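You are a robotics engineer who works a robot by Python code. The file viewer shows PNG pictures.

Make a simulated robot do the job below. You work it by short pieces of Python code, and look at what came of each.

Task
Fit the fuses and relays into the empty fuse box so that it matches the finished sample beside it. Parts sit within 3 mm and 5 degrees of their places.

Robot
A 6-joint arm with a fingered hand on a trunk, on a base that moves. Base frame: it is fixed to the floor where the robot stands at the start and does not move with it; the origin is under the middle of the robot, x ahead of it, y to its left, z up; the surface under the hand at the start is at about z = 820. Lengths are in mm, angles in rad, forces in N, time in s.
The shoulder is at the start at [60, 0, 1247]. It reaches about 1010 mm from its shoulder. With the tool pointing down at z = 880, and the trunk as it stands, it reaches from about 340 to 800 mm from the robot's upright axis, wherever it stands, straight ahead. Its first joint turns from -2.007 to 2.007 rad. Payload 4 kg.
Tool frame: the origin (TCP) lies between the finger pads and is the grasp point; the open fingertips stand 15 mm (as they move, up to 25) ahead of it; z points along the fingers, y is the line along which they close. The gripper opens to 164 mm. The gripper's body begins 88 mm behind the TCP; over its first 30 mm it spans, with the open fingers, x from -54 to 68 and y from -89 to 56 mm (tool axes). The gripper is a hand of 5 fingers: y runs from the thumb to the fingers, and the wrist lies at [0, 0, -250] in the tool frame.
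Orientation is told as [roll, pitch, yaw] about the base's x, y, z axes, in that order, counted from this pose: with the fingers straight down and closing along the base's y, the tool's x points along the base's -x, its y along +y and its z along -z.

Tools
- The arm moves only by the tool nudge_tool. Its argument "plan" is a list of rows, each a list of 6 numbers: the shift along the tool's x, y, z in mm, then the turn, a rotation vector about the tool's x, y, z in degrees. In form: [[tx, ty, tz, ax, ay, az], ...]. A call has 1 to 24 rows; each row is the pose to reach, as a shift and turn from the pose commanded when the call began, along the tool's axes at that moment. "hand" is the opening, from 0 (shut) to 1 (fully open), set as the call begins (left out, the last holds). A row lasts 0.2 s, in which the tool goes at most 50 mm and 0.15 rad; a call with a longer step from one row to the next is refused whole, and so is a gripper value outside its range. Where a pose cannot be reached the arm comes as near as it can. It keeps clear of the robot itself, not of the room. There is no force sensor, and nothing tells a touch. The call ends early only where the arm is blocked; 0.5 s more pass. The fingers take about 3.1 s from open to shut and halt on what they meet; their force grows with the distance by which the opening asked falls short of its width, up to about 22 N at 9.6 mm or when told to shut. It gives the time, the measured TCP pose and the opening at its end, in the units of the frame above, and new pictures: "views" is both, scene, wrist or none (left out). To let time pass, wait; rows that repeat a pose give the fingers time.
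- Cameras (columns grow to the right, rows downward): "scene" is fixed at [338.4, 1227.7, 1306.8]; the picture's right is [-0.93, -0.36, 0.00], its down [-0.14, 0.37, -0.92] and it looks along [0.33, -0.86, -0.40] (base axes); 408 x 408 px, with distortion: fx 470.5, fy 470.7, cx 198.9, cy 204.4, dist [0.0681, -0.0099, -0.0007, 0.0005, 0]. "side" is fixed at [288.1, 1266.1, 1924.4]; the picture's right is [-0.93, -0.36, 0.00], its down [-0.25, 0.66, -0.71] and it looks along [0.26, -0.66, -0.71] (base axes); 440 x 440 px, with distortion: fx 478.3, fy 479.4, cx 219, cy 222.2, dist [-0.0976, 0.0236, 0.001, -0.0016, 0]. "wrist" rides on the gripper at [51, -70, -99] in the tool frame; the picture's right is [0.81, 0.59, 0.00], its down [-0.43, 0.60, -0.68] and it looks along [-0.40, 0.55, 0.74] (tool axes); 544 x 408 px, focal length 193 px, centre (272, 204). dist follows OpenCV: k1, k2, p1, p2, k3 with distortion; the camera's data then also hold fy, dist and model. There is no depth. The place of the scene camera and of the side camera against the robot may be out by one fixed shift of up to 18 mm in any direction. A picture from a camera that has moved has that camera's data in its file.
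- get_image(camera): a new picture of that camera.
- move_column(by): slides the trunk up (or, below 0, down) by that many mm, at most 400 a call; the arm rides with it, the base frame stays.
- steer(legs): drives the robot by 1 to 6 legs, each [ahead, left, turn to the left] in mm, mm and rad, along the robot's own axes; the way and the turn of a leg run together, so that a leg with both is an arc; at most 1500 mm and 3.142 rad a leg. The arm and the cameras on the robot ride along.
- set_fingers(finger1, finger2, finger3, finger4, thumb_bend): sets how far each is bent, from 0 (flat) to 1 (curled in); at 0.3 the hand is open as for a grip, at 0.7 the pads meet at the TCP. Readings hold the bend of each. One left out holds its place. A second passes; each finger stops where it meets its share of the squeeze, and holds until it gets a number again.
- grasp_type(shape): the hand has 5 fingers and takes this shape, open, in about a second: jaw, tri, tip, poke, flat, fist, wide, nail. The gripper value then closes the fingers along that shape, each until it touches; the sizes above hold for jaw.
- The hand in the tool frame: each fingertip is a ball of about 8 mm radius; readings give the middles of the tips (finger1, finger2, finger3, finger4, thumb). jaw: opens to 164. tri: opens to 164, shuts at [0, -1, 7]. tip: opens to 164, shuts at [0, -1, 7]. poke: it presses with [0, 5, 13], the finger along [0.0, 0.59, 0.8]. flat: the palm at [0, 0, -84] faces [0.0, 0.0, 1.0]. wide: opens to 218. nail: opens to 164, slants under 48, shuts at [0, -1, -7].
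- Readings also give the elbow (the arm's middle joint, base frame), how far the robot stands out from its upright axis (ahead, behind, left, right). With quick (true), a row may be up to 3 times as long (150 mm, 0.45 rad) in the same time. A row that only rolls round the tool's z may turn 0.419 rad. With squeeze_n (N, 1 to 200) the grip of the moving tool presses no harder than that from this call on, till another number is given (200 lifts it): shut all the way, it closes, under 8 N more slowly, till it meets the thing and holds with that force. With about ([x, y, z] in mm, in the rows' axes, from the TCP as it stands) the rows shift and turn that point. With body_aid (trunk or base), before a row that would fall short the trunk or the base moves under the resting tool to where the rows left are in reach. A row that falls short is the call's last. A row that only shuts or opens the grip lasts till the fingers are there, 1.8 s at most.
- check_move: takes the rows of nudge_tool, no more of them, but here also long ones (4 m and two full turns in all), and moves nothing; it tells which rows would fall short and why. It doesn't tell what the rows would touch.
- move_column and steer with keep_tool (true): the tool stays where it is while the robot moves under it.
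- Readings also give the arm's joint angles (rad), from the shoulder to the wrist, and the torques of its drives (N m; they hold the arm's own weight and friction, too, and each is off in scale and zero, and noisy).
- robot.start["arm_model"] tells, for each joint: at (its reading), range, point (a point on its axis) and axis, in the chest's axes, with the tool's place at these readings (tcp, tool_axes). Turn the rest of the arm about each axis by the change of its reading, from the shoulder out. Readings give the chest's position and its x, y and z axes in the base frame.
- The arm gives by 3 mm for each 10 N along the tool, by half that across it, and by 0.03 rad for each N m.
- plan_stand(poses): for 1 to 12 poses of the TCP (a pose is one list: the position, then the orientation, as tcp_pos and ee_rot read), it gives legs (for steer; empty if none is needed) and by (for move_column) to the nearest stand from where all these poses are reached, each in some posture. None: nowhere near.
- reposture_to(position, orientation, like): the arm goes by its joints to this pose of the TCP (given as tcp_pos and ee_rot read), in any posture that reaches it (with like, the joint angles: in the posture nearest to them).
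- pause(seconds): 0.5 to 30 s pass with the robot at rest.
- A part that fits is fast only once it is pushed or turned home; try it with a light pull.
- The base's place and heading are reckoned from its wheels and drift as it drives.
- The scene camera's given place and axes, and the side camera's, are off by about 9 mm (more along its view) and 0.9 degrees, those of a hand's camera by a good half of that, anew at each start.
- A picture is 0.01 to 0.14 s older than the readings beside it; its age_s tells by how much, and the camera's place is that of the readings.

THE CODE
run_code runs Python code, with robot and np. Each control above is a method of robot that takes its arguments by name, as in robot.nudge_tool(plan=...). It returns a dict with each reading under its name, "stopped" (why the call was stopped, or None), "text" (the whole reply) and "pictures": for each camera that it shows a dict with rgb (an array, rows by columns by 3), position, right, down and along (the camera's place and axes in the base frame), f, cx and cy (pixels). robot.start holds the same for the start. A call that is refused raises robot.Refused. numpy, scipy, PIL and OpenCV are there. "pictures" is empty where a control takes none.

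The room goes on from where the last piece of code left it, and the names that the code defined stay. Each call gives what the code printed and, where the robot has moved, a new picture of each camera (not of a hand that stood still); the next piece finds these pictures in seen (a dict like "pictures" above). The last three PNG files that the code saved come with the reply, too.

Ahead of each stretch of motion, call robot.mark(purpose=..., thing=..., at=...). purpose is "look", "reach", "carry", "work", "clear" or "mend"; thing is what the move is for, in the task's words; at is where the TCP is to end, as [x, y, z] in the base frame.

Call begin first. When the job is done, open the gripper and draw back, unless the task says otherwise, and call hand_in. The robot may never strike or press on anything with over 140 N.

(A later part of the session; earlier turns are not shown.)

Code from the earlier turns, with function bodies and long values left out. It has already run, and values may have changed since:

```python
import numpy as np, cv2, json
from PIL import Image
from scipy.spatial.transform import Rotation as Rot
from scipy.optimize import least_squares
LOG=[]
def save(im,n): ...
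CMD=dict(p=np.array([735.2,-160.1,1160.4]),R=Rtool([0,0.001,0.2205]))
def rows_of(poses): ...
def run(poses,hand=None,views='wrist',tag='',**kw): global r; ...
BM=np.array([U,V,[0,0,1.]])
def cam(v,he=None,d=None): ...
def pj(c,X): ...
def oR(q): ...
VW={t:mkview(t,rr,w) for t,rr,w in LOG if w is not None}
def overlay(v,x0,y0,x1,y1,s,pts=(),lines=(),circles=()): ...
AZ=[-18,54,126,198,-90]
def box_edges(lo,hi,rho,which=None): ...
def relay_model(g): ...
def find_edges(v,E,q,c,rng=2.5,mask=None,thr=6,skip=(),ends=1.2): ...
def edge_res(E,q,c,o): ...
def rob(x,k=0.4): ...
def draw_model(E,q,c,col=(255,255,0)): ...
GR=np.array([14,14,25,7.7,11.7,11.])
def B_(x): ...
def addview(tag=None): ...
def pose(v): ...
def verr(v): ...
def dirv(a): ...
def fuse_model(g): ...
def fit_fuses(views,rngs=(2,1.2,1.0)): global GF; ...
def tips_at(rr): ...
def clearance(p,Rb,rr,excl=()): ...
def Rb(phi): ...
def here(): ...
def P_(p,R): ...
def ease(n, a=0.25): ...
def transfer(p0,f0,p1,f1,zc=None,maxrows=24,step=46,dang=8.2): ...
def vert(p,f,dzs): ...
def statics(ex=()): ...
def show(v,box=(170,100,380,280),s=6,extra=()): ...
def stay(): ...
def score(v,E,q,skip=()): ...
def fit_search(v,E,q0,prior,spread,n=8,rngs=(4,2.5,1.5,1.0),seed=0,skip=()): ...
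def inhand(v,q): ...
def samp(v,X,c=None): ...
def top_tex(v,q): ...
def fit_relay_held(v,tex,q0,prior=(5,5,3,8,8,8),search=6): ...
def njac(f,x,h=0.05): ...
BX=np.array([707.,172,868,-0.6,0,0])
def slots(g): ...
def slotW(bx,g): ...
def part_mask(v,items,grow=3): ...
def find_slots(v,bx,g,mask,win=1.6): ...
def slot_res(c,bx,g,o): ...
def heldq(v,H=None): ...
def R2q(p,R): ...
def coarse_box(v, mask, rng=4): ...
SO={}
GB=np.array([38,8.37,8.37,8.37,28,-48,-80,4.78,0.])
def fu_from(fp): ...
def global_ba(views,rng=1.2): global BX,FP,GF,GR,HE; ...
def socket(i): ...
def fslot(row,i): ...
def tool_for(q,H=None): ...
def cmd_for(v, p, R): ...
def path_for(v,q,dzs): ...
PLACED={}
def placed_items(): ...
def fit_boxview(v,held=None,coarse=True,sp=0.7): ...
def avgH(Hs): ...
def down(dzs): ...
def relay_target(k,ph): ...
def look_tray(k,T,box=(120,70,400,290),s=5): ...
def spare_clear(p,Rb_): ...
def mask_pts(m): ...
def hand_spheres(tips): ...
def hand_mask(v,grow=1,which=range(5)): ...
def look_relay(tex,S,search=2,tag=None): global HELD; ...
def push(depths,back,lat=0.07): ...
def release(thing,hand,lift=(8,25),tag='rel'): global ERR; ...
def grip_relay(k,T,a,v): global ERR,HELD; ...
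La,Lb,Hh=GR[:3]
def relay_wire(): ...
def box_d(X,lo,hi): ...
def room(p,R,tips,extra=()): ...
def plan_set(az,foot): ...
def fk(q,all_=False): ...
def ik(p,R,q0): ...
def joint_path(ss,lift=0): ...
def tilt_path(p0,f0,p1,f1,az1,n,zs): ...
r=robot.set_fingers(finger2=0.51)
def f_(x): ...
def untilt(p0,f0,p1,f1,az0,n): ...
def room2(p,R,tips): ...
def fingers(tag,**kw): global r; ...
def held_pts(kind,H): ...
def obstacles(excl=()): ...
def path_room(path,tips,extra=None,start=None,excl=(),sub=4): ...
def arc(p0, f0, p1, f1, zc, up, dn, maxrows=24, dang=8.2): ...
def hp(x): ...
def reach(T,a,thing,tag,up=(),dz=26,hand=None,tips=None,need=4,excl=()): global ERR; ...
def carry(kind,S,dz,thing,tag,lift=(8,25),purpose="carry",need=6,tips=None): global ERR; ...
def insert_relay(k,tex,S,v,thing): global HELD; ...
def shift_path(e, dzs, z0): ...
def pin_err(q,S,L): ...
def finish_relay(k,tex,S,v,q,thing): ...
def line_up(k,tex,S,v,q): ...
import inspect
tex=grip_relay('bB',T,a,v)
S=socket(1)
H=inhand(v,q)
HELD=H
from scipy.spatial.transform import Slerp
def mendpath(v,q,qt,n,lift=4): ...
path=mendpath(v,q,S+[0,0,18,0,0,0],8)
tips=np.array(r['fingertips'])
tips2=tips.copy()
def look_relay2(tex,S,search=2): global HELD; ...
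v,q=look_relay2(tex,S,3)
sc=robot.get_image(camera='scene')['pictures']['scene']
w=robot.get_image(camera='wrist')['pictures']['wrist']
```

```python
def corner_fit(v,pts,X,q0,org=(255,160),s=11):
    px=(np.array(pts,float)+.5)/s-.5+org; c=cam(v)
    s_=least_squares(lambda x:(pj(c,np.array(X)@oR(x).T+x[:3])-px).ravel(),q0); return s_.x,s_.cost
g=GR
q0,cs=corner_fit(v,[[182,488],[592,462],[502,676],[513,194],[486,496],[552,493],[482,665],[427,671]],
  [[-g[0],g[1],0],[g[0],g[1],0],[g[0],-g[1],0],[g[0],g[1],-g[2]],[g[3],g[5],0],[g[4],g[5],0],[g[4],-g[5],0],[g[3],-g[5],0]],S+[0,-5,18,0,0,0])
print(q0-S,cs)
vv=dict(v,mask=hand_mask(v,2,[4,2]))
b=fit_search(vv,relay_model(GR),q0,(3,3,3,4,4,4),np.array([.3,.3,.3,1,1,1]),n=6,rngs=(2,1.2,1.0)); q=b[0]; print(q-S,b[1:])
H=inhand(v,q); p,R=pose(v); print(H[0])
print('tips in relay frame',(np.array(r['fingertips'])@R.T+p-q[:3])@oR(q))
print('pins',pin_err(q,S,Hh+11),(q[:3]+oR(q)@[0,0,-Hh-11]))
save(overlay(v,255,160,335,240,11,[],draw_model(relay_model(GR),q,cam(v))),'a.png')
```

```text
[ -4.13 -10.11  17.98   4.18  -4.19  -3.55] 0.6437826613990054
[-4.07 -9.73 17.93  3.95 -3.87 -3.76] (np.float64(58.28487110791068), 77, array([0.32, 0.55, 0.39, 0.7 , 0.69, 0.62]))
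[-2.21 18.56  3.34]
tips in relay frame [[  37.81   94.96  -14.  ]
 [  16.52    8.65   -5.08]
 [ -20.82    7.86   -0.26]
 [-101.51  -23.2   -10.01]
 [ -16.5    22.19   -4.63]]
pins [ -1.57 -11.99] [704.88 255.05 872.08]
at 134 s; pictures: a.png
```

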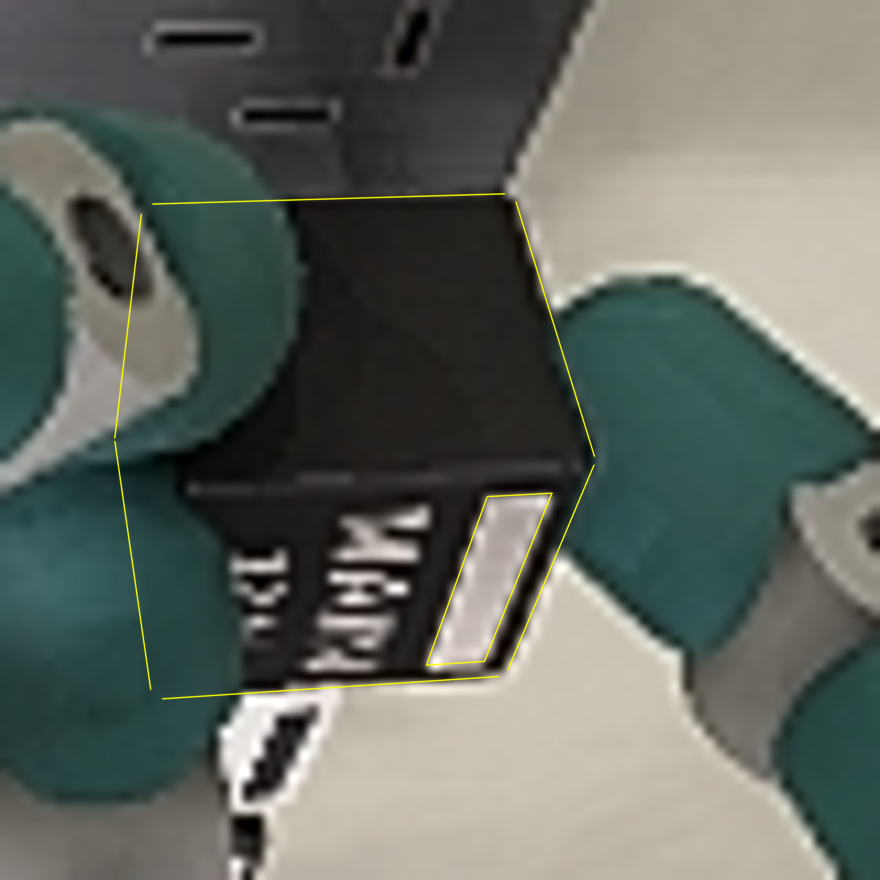

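```python
HELD=H; ERR=verr(v)[0]
path=mendpath(v,q,S+[0,0.3,13,0,0,0],3,lift=1.5)
print(path_room(path,np.array(r['fingertips']),held_pts('R',HELD)))
robot.mark(purpose="mend",thing="black relay",at=[float(x) for x in path[-1][0]])
run(path,tag='bB_m2')
def look_relay3(S):
    global HELD
    v=addview(); fit_boxview(v,('R',heldq(v)))
    vv=dict(v,mask=hand_mask(v,2,[4,2]))
    b=fit_search(vv,relay_model(GR),heldq(v),(3,3,3,5,5,5),np.array([1,1.5,1,2,2,2]),n=14,rngs=(3,2,1.2,1.0)); q=b[0]; HELD=inhand(v,q); p,R=pose(v)
    print(' part-socket',q-S,'pins',pin_err(q,S,Hh+11),b[1:3],'in hand',HELD[0],'tq',r['joint torques'][1])
    print('tips in relay frame',((np.array(r['fingertips'])@R.T+p-q[:3])@oR(q))[[1,2,4]])
    save(overlay(v,245,145,345,245,9,[(x,(255,0,0)) for x in pj(cam(v),slotW(BX,GB))],draw_model(relay_model(GR),q,cam(v))),'a.png')
    return v,q
v,q=look_relay3(S)
```

```text
{'R2': (-0.4, 'row', 0.2, 'finger', 6), 'box': (1.9, 'row', 3.0, 'finger', 6)}
bB_m2 t 135.1 stop None uvz [697.05 281.32 900.3 ] err [ 0.35 -2.77 -0.52] rot [-0.09 -0.04  0.01] w 22.8
 box: n 2 rms 0.35 d [ 0.06  0.05 -0.99] sig [0.28 0.47 0.46] err [-0.11 -2.79 -0.11] [-0.08  0.01  0.01]
 part-socket [ 1.12 -2.3  13.04 -1.83 -4.14  1.59] pins [ 0.03 -4.85] (np.float64(58.1981716410477), 78) in hand [-2.51 19.6   2.85] tq -24.51
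tips in relay frame [[ 16.06   9.02  -5.12]
 [-20.44   8.14  -0.48]
 [-17.54  23.03  -4.75]]
at 135 s; pictures: scene, wrist, side, a.png
```

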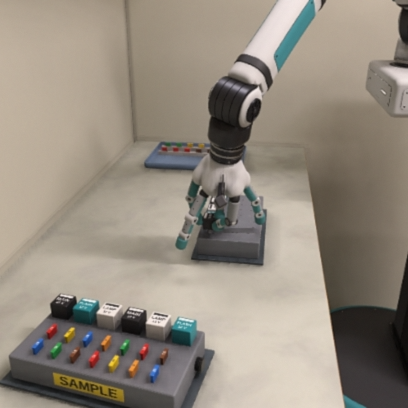

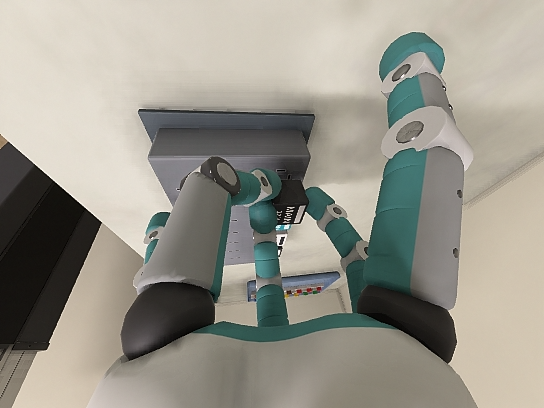

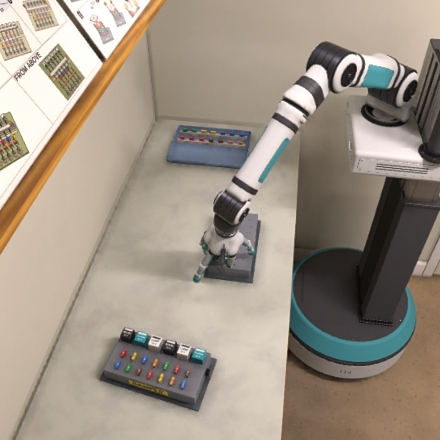

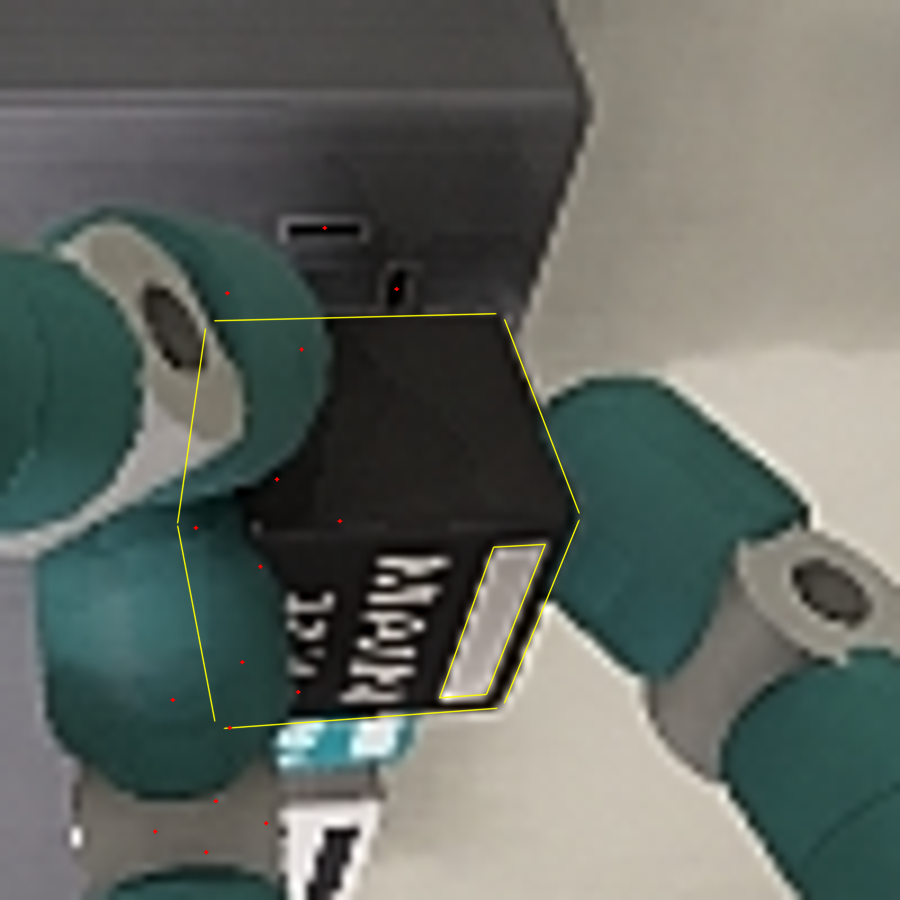

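```python
def box_model(g): # x0,x1,y0,y1,rho, plate x0,x1,y0,y1,ztop
    E=box_edges([g[0],g[2],-40],[g[1],g[3],0],g[4]); E=[e for e in E if not(e[2][2]<0 or e[3][2]<0)]
    P=box_edges([g[5],g[7],-45],[g[6],g[8],g[9]],0.5); 
    return E,P
G0=np.array([-100,23,-117,117,2,-110,33,-127,127,-41.])
def boxmask(v,g):
    m=np.zeros((408,544),np.uint8); c=cam(v)
    C=np.array([[x,y,z] for x in(g[0],g[1]) for y in(g[2],g[3]) for z in(0,g[9])])@oR(QB).T+QB[:3]
    cv2.fillConvexPoly(m,cv2.convexHull(np.clip(pj(c,C),-3000,3000).round().astype(np.int32)),1)
    return cv2.dilate(m,np.ones((7,7),np.uint8))>0
QB=np.r_[BX[:4],0,0] if len(BX)==4 else BX
print(BX)
ims=[]
for t in['bB_m2','bB_t']:
    v_=VW[t]; E,P=box_model(G0)
    ims.append(overlay(v_,40,0,340,230,3,[],draw_model(E,QB,cam(v_))+draw_model(P,QB,cam(v_),(255,0,0))))
save(np.vstack(ims),'a.png')
print({t:len(o) for t,o in SO.items()})
```

```text
[706.   172.05 864.98  -0.27   0.     0.  ]
{'wA_t1': 21, 'wA_t2': 14, 'wA_p': 15, 'wA_i1': 12, 'wA_i2': 12, 'wA_i3': 12, 'wA_i4': 11, 'wA_u': 13, 'tB_t': 10, 'tB_p': 10, 'tB_i1': 7, 'tB_i2': 6, 'tA_t': 11, 'm6': 17, 'm7': 15, 'm8': 16, 'tA_t2': 28, 'tA_p': 28, 'tA_i1': 27, 'tA_i2': 29, 'tA_s': 29, 'tA_o': 24, 'tA_pr': 33, 'tA_up': 32, 'wB_t': 18, 'wB_p': 21, 'wB_p0': 18, 'wB_i1': 16, 'wB_i2': 17, 'bA_t': 16, 'bA_p': 16, 'bA_i1': 17, 'bA_i2': 16, 'bB_t': 28, 'bB_m1': 2, 'bB_m2': 2}
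at 135 s; pictures: a.png
```

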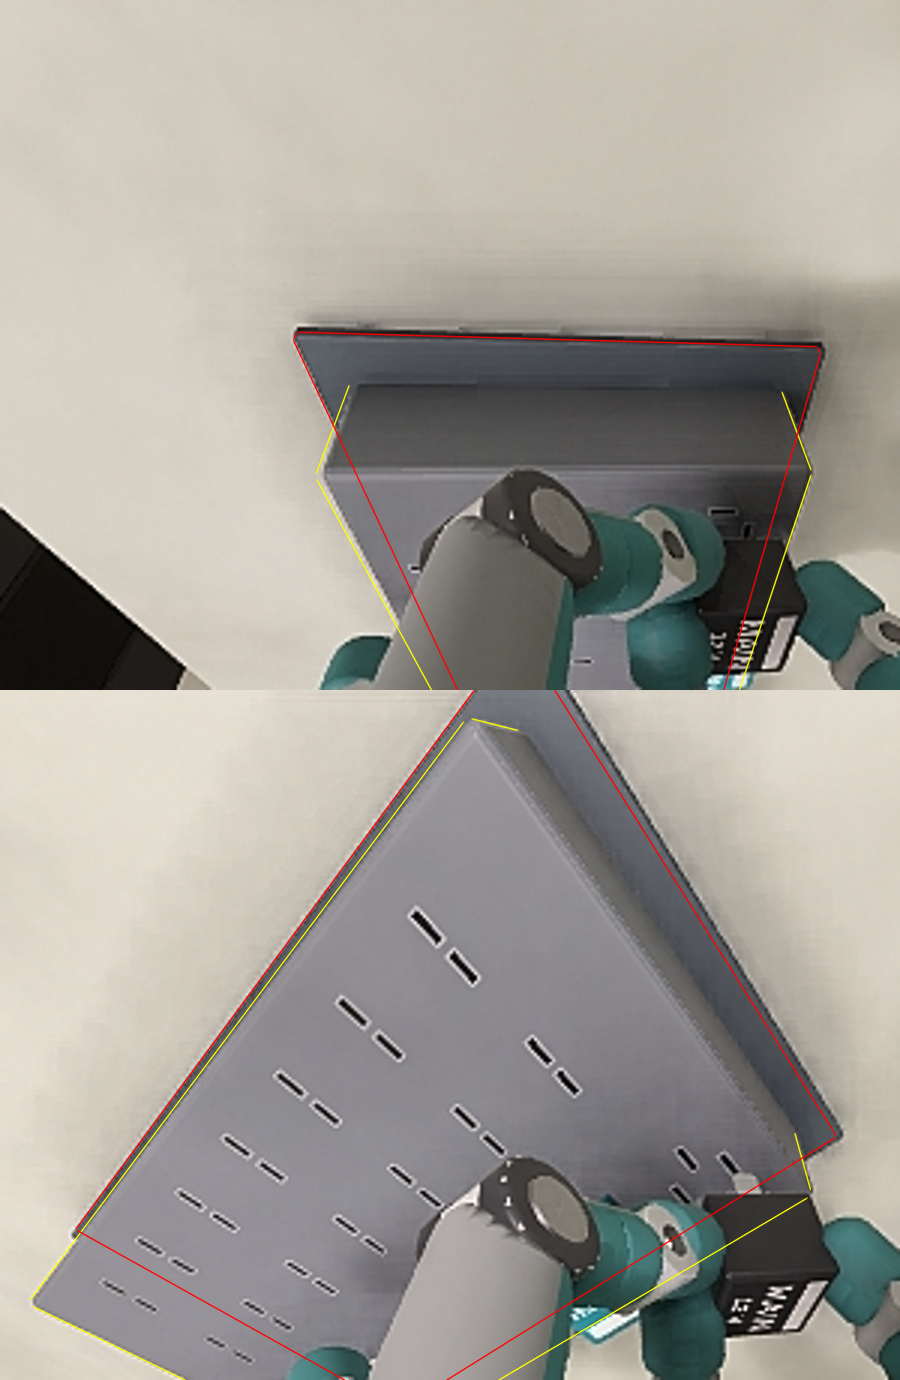

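```python
tags=['wA_t1','wA_t2','wA_p','wA_i3','tB_t','tA_t','m6','m7','tA_t2','tA_p','tA_s','tA_up','wB_t','wB_p','bA_t','bA_p','bB_t']
G=G0.copy(); G[0]=-98; G[5]=-110;G[6]=34;G[7]=-128.5;G[8]=128.5
for rng in(3,2,1.2):
    O=[]
    for t in tags:
        v_=VW[t]; E,P=box_model(G); c=cam(v_); m=v_['bmask']|hand_mask(v_,4)|part_mask(v_,list(PLACED.values()),3)
        O.append((c,find_edges(v_,E,QB,c,rng,m),find_edges(v_,P,QB,c,rng,m|boxmask(v_,G))))
    def res(g):
        E,P=box_model(g); out=[(g-G0)/np.array([5,5,5,5,1,5,5,5,5,2])]
        for c,a_,b_ in O:
            for M,o in((E,a_),(P,b_)):
                if o is not None and len(o['idx'])>2: out.append(rob(edge_res(M,QB,c,o))/0.45)
        return np.concatenate(out)
    s=least_squares(res,G,x_scale='jac',max_nfev=15); G=s.x; print(G,len(s.fun),np.sqrt(2*s.cost/len(s.fun))*.45)
GBOX=G
def refine_view(v,held=None,sp=0.7):
    E,P=box_model(GBOX); m=v['bmask']|hand_mask(v,4)
    for rng in(2,1.2):
        c=cam(v); a_=find_edges(v,E,QB,c,rng,m); b_=find_edges(v,P,QB,c,rng,m|boxmask(v,GBOX)); o=find_slots(v,BX,GB,v['bmask'])
        def f(d):
            c=cam(v,None,d); out=[d[:3]/sp,d[3:]/0.001]
            if len(o): out.append(slot_res(c,BX,GB,o))
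            for M,oo in((E,a_),(P,b_)):
                if oo is not None and len(oo['idx'])>2: out.append(rob(edge_res(M,QB,c,oo))/1.0)
            return np.concatenate(out)
        s=least_squares(f,v['d'],x_scale='jac'); v['d']=s.x
    print(' refined d',v['d'][:3],'sig',np.sqrt(np.diag(np.linalg.pinv(s.jac.T@s.jac)))[:3],len(s.fun),'err',*verr(v))
v=VW['bB_m2']; refine_view(v)
vv=dict(v,mask=hand_mask(v,2,[4,2]))
b=fit_search(vv,relay_model(GR),heldq(v),(3,3,3,5,5,5),np.array([.3,.3,.3,1,1,1]),n=8,rngs=(1.5,1.2,1.0)); q=b[0]; print(q-S,pin_err(q,S,Hh+11),b[1:])
q2,ncc,sc_,sig=fit_relay_held(vv,tex,q,search=0); print(q2-S,pin_err(q2,S,Hh+11),ncc,sc_,sig)
E,P=box_model(GBOX)
save(overlay(v,120,90,340,240,4,[],draw_model(E,QB,cam(v))+draw_model(P,QB,cam(v),(255,0,0))+draw_model(relay_model(GR),q2,cam(v),(0,255,0))),'a.png')
```

```text
[ -98.33   23.19 -116.78  117.15    1.82 -109.78   33.61 -129.44  129.83  -39.55] 7018 0.3349701331560191
[ -98.29   23.19 -116.78  117.15    1.81 -109.74   33.61 -129.48  129.82  -39.35] 6807 0.2809673556652292
[ -98.31   23.13 -116.69  117.09    1.68 -109.74   33.61 -129.53  129.82  -39.37] 6306 0.21916634449267627
 refined d [ 0.19  1.42 -0.85] sig [0.17 0.19 0.29] 197 err [ 0.02 -1.43  0.02] [-0.07  0.02  0.01]
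[ 1.27 -0.95 13.12 -1.93 -4.28  1.64] [ 0.15 -3.57] (np.float64(58.49185644306205), 78, array([0.27, 0.59, 0.46, 0.69, 0.77, 0.65]))
[ 1.13 -0.59 13.4  -2.03 -4.45  1.7 ] [-0.04 -3.32] 0.8855272531509399 57.884518862759414 [0.08 0.23 0.15 0.25 0.15 0.24]
at 135 s; pictures: a.png
```

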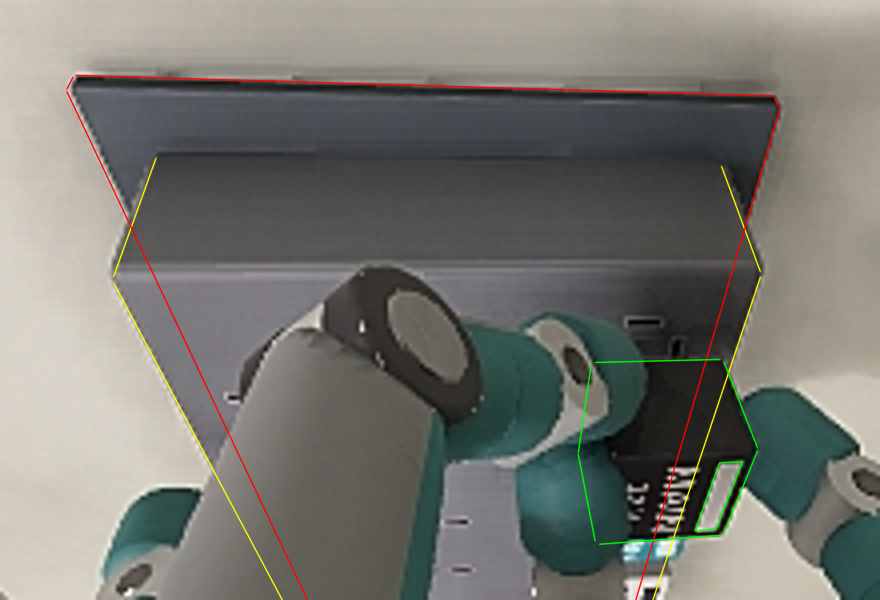

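```python
q=q2; HELD=inhand(v,q); ERR=verr(v)[0]
path=mendpath(v,q,S+[0,0.2,12.8,0,0,0],2,lift=0.5)
run(path,tag='bB_m3')
def look_relay3(S):
    global HELD
    v=addview(); fit_boxview(v,('R',heldq(v))); refine_view(v)
    vv=dict(v,mask=hand_mask(v,2,[4,2]))
    b=fit_search(vv,relay_model(GR),heldq(v),(3,3,3,5,5,5),np.array([1,1.5,1,2,2,2]),n=12,rngs=(3,2,1.2,1.0))
    q,ncc,sc_,sig=fit_relay_held(vv,tex,b[0],search=0); HELD=inhand(v,q); p,R=pose(v)
    print(' part-socket',q-S,'pins',pin_err(q,S,Hh+11),ncc,sc_,'edges only',b[0]-S,'in hand',HELD[0],'tq',r['joint torques'][1])
    print('tips in relay frame',((np.array(r['fingertips'])@R.T+p-q[:3])@oR(q))[[1,2,4]])
    save(overlay(v,245,145,345,245,9,[(x,(255,0,0)) for x in pj(cam(v),slotW(BX,GB))],draw_model(relay_model(GR),q,cam(v))),'a.png')
    return v,q
v,q=look_relay3(S)
```

```text
bB_m3 t 136.0 stop None uvz [694.34 282.03 900.5 ] err [-0.72 -2.6  -0.61] rot [-0.12  0.38 -0.13] w 21.5
 box: n 2 rms 0.47 d [-0.2   0.05 -0.22] sig [0.26 0.47 0.5 ] err [-0.73 -2.5  -0.3 ] [-0.15  0.32 -0.23]
 refined d [ 0.07  0.63 -0.03] sig [0.16 0.18 0.3 ] 186 err [-0.46 -1.91 -0.11] [-0.14  0.32 -0.24]
 part-socket [-1.31  0.49 12.14  9.69 -0.   -2.21] pins [0.05 0.72] 0.8702090382575989 48.47260715231225 edges only [-1.61  1.3  12.81 10.13  1.12 -1.37] in hand [-2.42 18.13  2.78] tq -23.76
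tips in relay frame [[ 16.85   8.46  -5.32]
 [-19.16   8.1   -0.8 ]
 [-12.13  22.48  -2.17]]
at 136 s; pictures: scene, wrist, side, a.png
```

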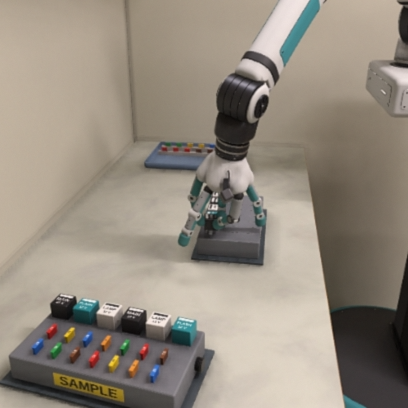

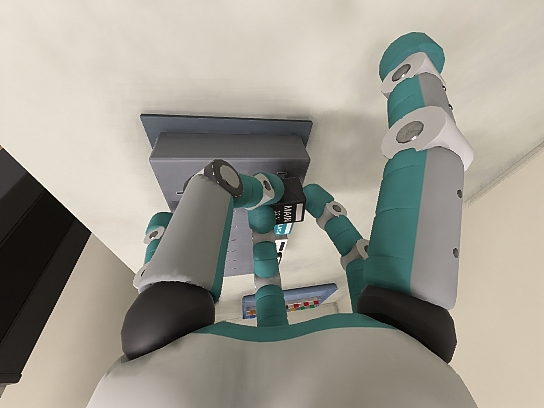

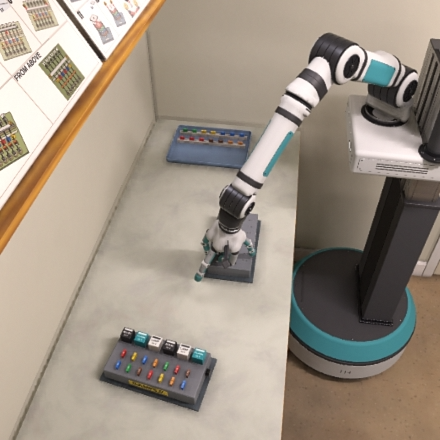

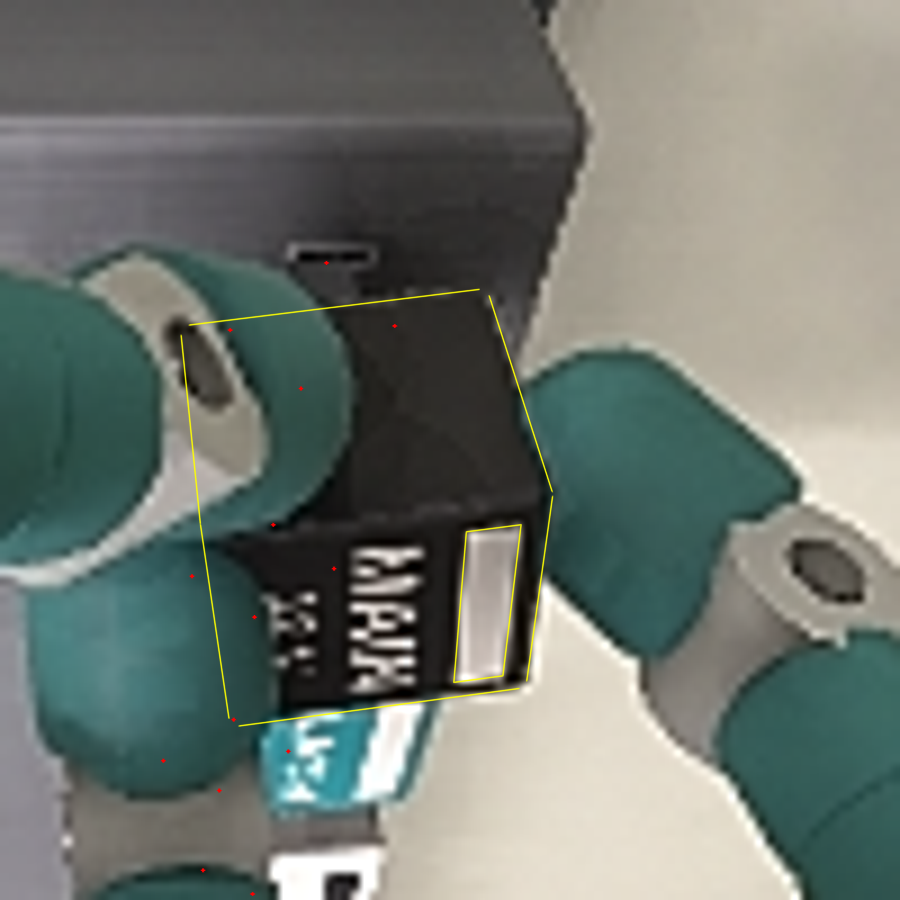

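```python
def about(p0,yaw,shift):
    c0=B_(p0-ERR); Rz=Rot.from_euler('z',yaw,degrees=True).as_matrix()
    return (c0+Rz@(CMD['p']-c0)+B_(shift),Rz@CMD['R'])
ERR=verr(v)[0]; pin=q[:3]+oR(q)@[0,0,-Hh-11]; e=pin_err(q,S,Hh+11)+[0,0.1]; z0=q[2]-S[2]
path=[about(pin,-5.5,[-e[0]/2,-e[1]/2,0.4]),about(pin,-10.3,[-e[0],-e[1],0.2]),about(pin,-10.3,[-e[0],-e[1],11-z0]),about(pin,-10.3,[-e[0],-e[1],9.5-z0]),about(pin,-10.3,[-e[0],-e[1],8-z0])]
robot.mark(purpose="work",thing="black relay",at=[float(x) for x in path[-1][0]])
run(path,tag='bB_m4'); v,q=look_relay3(S)
```

```text
bB_m4 t 137.3 stop None uvz [697.5  283.78 899.6 ] err [-0.38 -1.92  2.63] rot [-0.22  0.02 -0.16] w 21.1
 box: n 0 rms nan d [ 0. -0.  0.] sig [0.7 0.7 0.7] err [ 0.34 -2.18  2.54] [-0.21  0.02 -0.15]
 refined d [ 0. -0.  0.] sig [0.25 0.27 0.42] 148 err [ 0.34 -2.18  2.54] [-0.21  0.02 -0.15]
 part-socket [ 0.51  1.57 11.46 11.27 -1.02 -4.61] pins [3.46 1.49] 0.9165968298912048 59.03189405640725 edges only [ 0.48  1.78 11.58 11.14 -0.79 -4.04] in hand [-0.46 17.25  1.96] tq -21.78
tips in relay frame [[ 16.46   7.87  -6.05]
 [-19.24   9.34  -1.63]
 [ -8.71  23.1   -3.02]]
at 137 s; pictures: scene, wrist, side, a.png
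```

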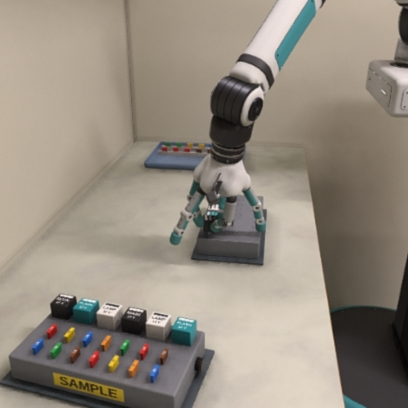

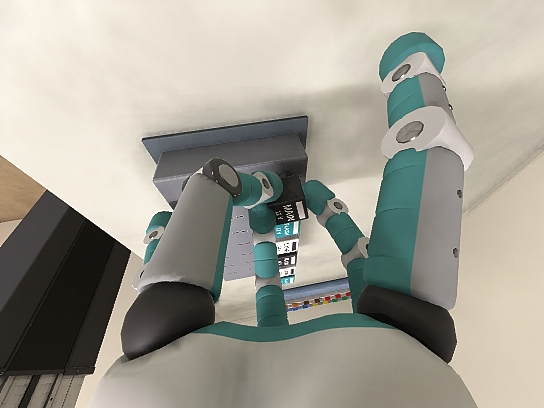

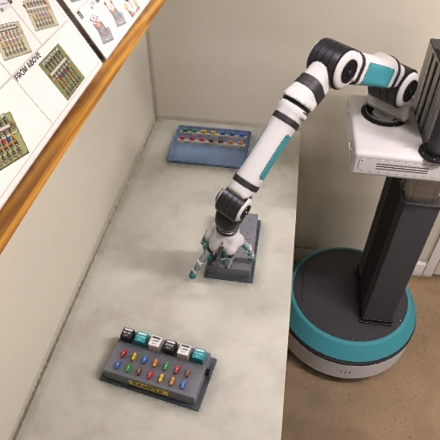

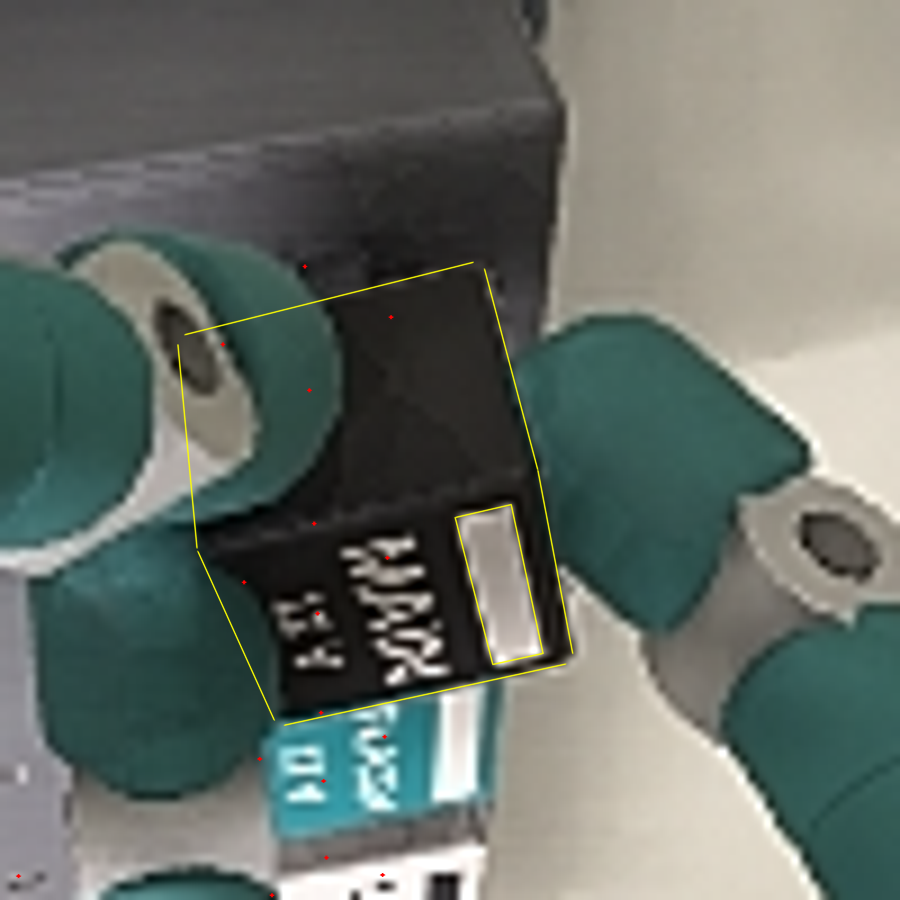

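```python
for t,rr,_ in LOG[-6:]: print(t,rr['time'],rr['gripper_width'],rr['bend'],rr['fingertips'])
def refine_view(v,sp=0.7,slots_=True):
    E,P=box_model(GBOX); m=v['bmask']|hand_mask(v,4)
    for rng in(2.5,1.5,1.2):
        c=cam(v); a_=find_edges(v,E,QB,c,rng,m); b_=find_edges(v,P,QB,c,rng,m|boxmask(v,GBOX)); o=find_slots(v,BX,GB,v['bmask']) if slots_ else []
        def f(d):
            c=cam(v,None,d); out=[d[:3]/sp,d[3:]/0.001]
            if len(o): out.append(slot_res(c,BX,GB,o))
            for M,oo in((E,a_),(P,b_)):
                if oo is not None and len(oo['idx'])>2: out.append(rob(edge_res(M,QB,c,oo))/1.0)
            return np.concatenate(out)
        s=least_squares(f,v['d']+1e-4*np.array([1,1,1,.01,.01,.01]),x_scale=[1,1,1,.001,.001,.001],jac=lambda x:np.stack([(f(x+e*h)-f(x-e*h))/(2*h) for e,h in zip(np.eye(6),[.02]*3+[2e-5]*3)],1)); v['d']=s.x
    print(' refined d',v['d'][:3],'sig',np.sqrt(np.diag(np.linalg.pinv(s.jac.T@s.jac)))[:3],len(s.fun),'err',*verr(v))
refine_view(v)
vv=dict(v,mask=hand_mask(v,2,[4,2]))
q,ncc,sc_,sig=fit_relay_held(vv,tex,heldq(v),search=0); HELD=inhand(v,q); p,R=pose(v)
print(q-S,pin_err(q,S,Hh+11),ncc); print(HELD, here())
print('tips in relay frame',((np.array(r['fingertips'])@R.T+p-q[:3])@oR(q)))
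for rad in(5,10,15,20,25,31,36,41,46):
    print(rad,((tips_at(rad)@R.T+p-q[:3])@oR(q))[[1,2,4]].ravel())
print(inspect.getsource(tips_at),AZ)
```

```text
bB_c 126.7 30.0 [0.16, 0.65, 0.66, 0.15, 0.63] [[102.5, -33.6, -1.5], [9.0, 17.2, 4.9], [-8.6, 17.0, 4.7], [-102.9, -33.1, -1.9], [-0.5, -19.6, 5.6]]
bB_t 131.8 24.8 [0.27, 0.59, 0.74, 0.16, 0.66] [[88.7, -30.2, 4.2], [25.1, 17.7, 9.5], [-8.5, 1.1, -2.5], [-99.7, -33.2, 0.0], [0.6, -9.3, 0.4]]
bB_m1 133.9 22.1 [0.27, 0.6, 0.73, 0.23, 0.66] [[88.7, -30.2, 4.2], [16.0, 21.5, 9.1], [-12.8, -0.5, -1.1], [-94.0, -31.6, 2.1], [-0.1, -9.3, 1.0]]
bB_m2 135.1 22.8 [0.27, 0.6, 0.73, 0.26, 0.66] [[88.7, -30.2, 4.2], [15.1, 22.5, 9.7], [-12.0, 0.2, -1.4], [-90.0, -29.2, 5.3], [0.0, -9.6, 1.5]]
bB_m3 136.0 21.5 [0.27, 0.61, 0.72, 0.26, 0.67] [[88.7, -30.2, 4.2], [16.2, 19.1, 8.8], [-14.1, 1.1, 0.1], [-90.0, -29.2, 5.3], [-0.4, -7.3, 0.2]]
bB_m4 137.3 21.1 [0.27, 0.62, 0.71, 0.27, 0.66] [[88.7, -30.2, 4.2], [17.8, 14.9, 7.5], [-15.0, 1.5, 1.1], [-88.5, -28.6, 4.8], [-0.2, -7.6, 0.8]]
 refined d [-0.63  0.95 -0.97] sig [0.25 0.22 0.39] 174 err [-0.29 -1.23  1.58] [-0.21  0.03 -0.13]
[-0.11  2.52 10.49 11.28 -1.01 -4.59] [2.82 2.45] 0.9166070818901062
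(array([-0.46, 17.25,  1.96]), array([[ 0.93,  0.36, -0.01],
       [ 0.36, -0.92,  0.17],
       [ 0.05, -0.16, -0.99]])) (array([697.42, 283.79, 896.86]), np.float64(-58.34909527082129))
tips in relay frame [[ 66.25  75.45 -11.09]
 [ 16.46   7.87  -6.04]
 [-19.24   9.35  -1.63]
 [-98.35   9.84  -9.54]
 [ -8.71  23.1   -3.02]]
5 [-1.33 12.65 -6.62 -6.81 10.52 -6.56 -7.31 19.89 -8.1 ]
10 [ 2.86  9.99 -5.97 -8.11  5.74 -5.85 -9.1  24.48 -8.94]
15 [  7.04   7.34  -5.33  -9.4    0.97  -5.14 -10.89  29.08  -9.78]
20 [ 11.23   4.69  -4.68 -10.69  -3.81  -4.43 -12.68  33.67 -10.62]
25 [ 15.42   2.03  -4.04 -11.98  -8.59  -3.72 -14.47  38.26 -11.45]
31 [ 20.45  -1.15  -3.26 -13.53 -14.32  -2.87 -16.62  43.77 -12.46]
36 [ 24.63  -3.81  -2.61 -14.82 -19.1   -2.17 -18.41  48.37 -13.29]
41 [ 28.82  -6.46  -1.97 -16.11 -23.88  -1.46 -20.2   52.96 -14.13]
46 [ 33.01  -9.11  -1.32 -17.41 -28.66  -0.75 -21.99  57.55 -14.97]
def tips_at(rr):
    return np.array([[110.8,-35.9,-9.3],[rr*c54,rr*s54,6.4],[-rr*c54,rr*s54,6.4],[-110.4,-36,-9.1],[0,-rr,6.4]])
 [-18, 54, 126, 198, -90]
at 137 s; pictures: none, as the robot has not moved
```

```python
robot.mark(purpose="mend",thing="black relay",at=[float(x) for x in CMD['p']])
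fingers('bB_m5',thumb_bend=0.59,finger1=0.0,finger4=0.0)
def look_relay3(S):
    global HELD
    v=addview(); v['bmask']=v['mask']|part_mask(v,list(PLACED.values())+[('R+',heldq(v))],3); refine_view(v,slots_=False)
    vv=dict(v,mask=hand_mask(v,2,[4,2]))
    b=fit_search(vv,relay_model(GR),heldq(v),(3,3,3,6,6,6),np.array([1.5,1.5,1,3,3,3]),n=14,rngs=(3,2,1.2,1.0))
    q,ncc,sc_,sig=fit_relay_held(vv,tex,b[0],search=0); HELD=inhand(v,q); p,R=pose(v)
    print(' part-socket',q-S,'pins',pin_err(q,S,Hh+11),ncc,sc_,'edges only',b[0]-S,'in hand',HELD[0],'tq',r['joint torques'][1])
    print('tips in relay frame',((np.array(r['fingertips'])@R.T+p-q[:3])@oR(q))[[1,2,4]])
    save(overlay(v,245,145,345,245,9,[(x,(255,0,0)) for x in pj(cam(v),slotW(BX,GB))],draw_model(relay_model(GR),q,cam(v))),'a.png')
    return v,q
v,q=look_relay3(S)
```

```text
bB_m5 t 138.2 None bend [0.06, 0.62, 0.71, 0.09, 0.59] [[110.9, -36.7, -10.8], [17.8, 14.9, 7.5], [-16.2, 2.5, 1.2], [-109.7, -36.2, -8.4], [0.2, -30.6, 6.9]] w 97.3
 refined d [-1.08  1.03 -0.74] sig [0.23 0.21 0.36] 150 err [-0.51 -1.11  1.67] [-0.22  0.02 -0.13]
 part-socket [-0.14  1.73 10.07 11.37 -1.15 -4.33] pins [2.65 1.54] 0.9098198413848877 66.98033938644849 edges only [ 0.    1.5   9.9  11.59 -0.77 -3.98] in hand [-0.81 18.    2.63] tq -22.13
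tips in relay frame [[ 16.53   8.78  -5.42]
 [-19.95   8.94  -1.09]
 [-16.11  44.38 -12.33]]
at 138 s; pictures: scene, wrist, side, a.png
```

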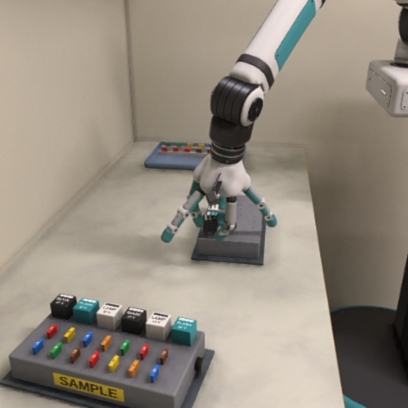

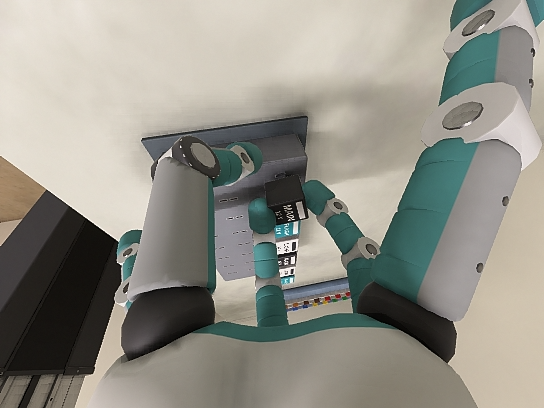

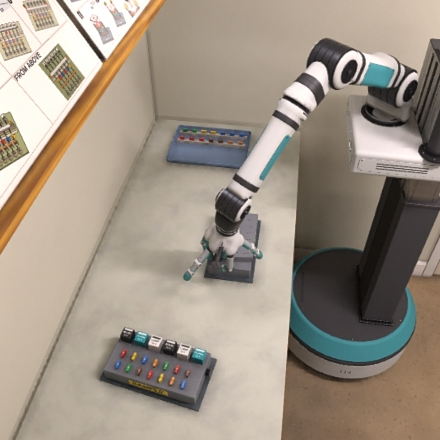

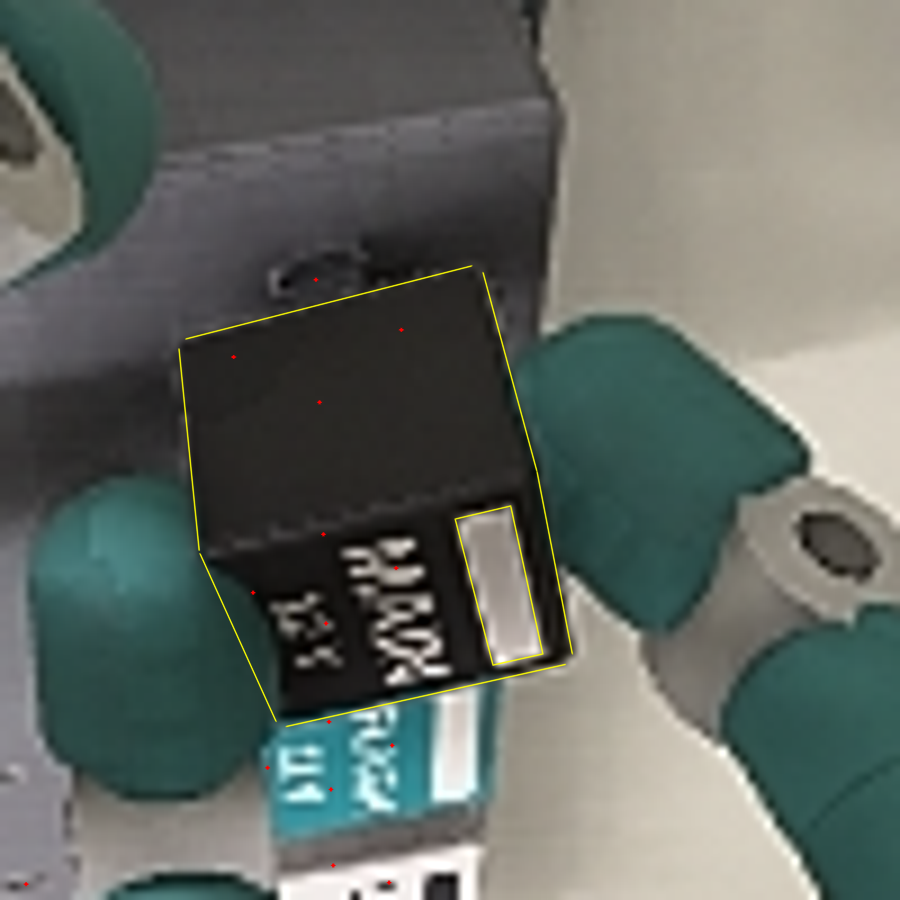

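```python
def look_relay4(S,new=True):
    global HELD
    v=addview() if new else VW[LOG[-1][0]]
    v['bmask']=v['mask']|part_mask(v,list(PLACED.values())+[('R+',heldq(v))],3); refine_view(v)
    vv=dict(v,mask=hand_mask(v,2,[4,2]))
    b=fit_search(vv,relay_model(GR),heldq(v),(3,3,3,6,6,6),np.array([1,1,1,2,2,2]),n=10,rngs=(3,2,1.2,1.0))
    q,ncc,sc_,sig=fit_relay_held(vv,tex,b[0],search=0); HELD=inhand(v,q); p,R=pose(v)
    print(' part-socket',q-S,'pins',pin_err(q,S,Hh+11),ncc,sc_,'edges only',b[0]-S,'in hand',HELD[0],'tq',r['joint torques'][1])
    print('tips in relay frame',((np.array(r['fingertips'])@R.T+p-q[:3])@oR(q))[[1,2,4]])
    save(overlay(v,205,135,335,245,7,[(x,(255,0,0)) for x in pj(cam(v),slotW(BX,GB))],draw_model(relay_model(GR),q,cam(v))),'a.png')
    return v,q
v,q=look_relay4(S,False)
ep,er=verr(v); ep=np.array([ep[0],ep[1],0.0])   # unloaded offset
def cmd_free(p,R): return B_(p-ep),BM.T@Rot.from_rotvec(-np.radians(er)).as_matrix()@R
mid=q+[0,0,2.5,0,0,0]; half=(mid+S+[0,0,13,0,0,0])/2
path=[cmd_free(*tool_for(x)) for x in(mid,half,S+[0,0,13,0,0,0])]
tips=np.array(r['fingertips']); print(path_room(path+[cmd_free(*tool_for(S+[0,0,4,0,0,0]))],tips))
run(path,tag='bB_m6'); v,q=look_relay4(S)
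```

```text
refined d [-1.25  1.13 -0.48] sig [0.15 0.18 0.26] 160 err [-0.68 -1.01  1.93] [-0.21  0.01 -0.13]
 part-socket [-0.3   1.83 10.33 11.37 -1.15 -4.34] pins [2.49 1.65] 0.9098202586174011 66.97956198590316 edges only [-0.16  1.57 10.14 11.58 -0.78 -3.98] in hand [-0.81 18.    2.63] tq -22.13
tips in relay frame [[ 16.53   8.78  -5.42]
 [-19.95   8.94  -1.09]
 [-16.11  44.37 -12.33]]
{}
bB_m6 t 139.3 stop None uvz [701.03 283.5  901.9 ] err [-0.39 -1.83 -0.45] rot [-0.11  0.22 -0.18] w 97.7
 refined d [-0.6   0.52 -0.21] sig [0.15 0.19 0.25] 197 err [-1.17 -1.41 -0.01] [-0.06  0.23 -0.16]
 part-socket [-0.39 -1.25 11.98  2.45  1.23 -0.4 ] pins [-0.18 -0.48] 0.9087471961975098 63.95145001734302 edges only [-0.36 -0.75 12.19  1.93  1.3  -0.29] in hand [-1.   18.66  3.69] tq -25.46
tips in relay frame [[ 16.76   8.83  -4.83]
 [-18.91   8.19  -0.19]
 [-14.39  45.67 -12.1 ]]
at 139 s; pictures: scene, wrist, side, a.png
```

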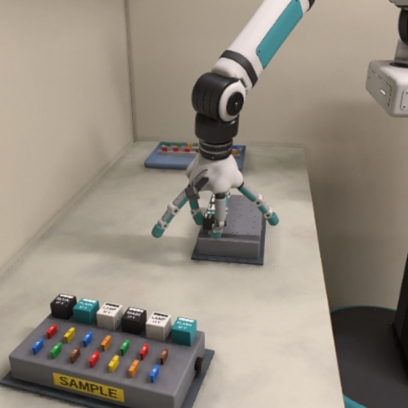

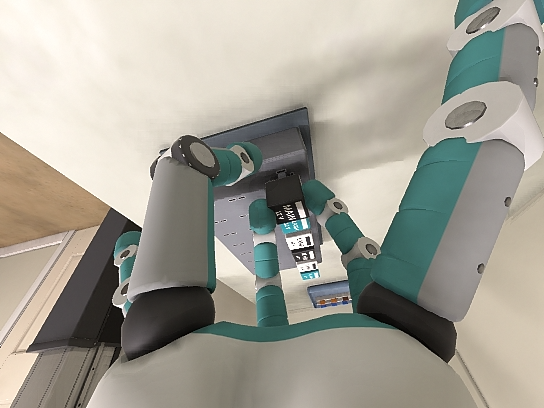

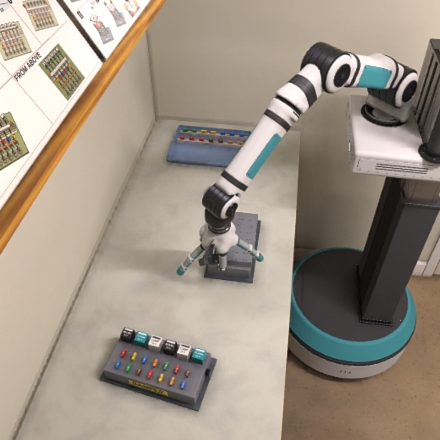

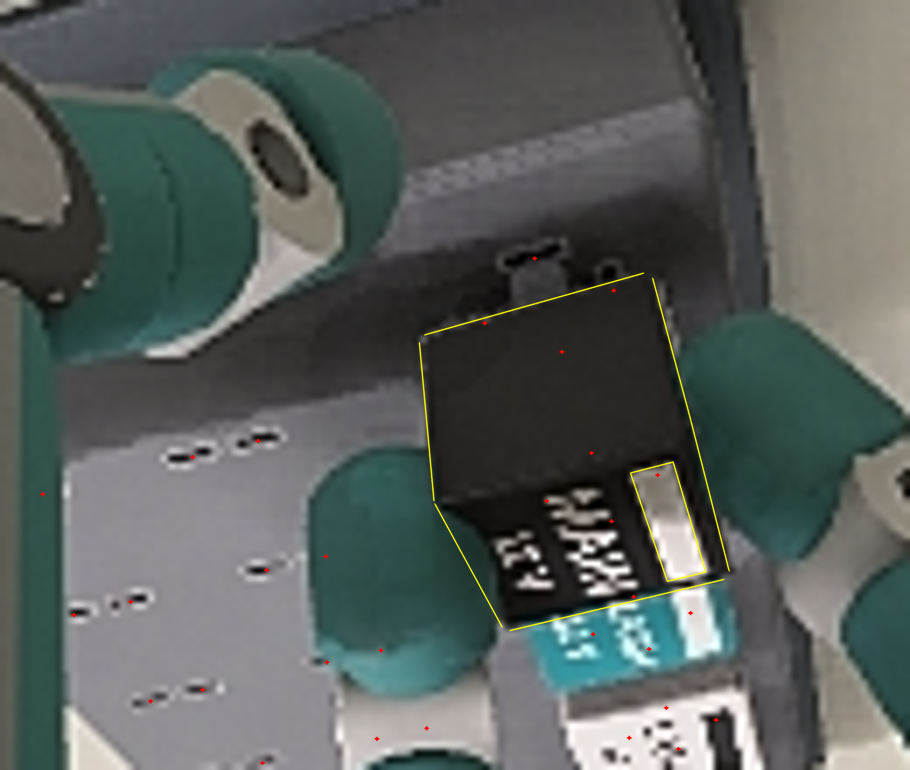

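```python
ERR=verr(v)[0]; pin=q[:3]+oR(q)@[0,0,-Hh-11]; e=np.array([-0.15,-0.35]); z0=q[2]-S[2]
path=[about(pin,-2.2,[-e[0],-e[1],d-z0]) for d in(11.7,10.2,8,5.5,4)]
robot.mark(purpose="work",thing="black relay",at=[float(x) for x in path[-1][0]])
run(path,tag='bB_m7'); v,q=look_relay4(S)
```

```text
bB_m7 t 140.6 stop None uvz [702.09 284.6  895.5 ] err [-0.14 -1.31  1.13] rot [-0.23  0.24  0.01] w 97.7
 refined d [-1.21  0.44 -0.43] sig [0.15 0.19 0.25] 186 err [-1.09 -0.65  1.42] [-0.18  0.24  0.02]
 part-socket [ 0.05  2.19  7.75  0.58 -1.74  0.45] pins [-0.23  1.1 ] 0.9321067333221436 68.16196291198867 edges only [ 0.05  1.68  7.25  0.48 -1.51  0.36] in hand [-0.11 16.94  1.09] tq -22.41
tips in relay frame [[ 16.68   6.76  -6.49]
 [-19.1    8.04  -2.98]
 [-14.27  44.01 -12.39]]
at 141 s; pictures: scene, wrist, side, a.png
```

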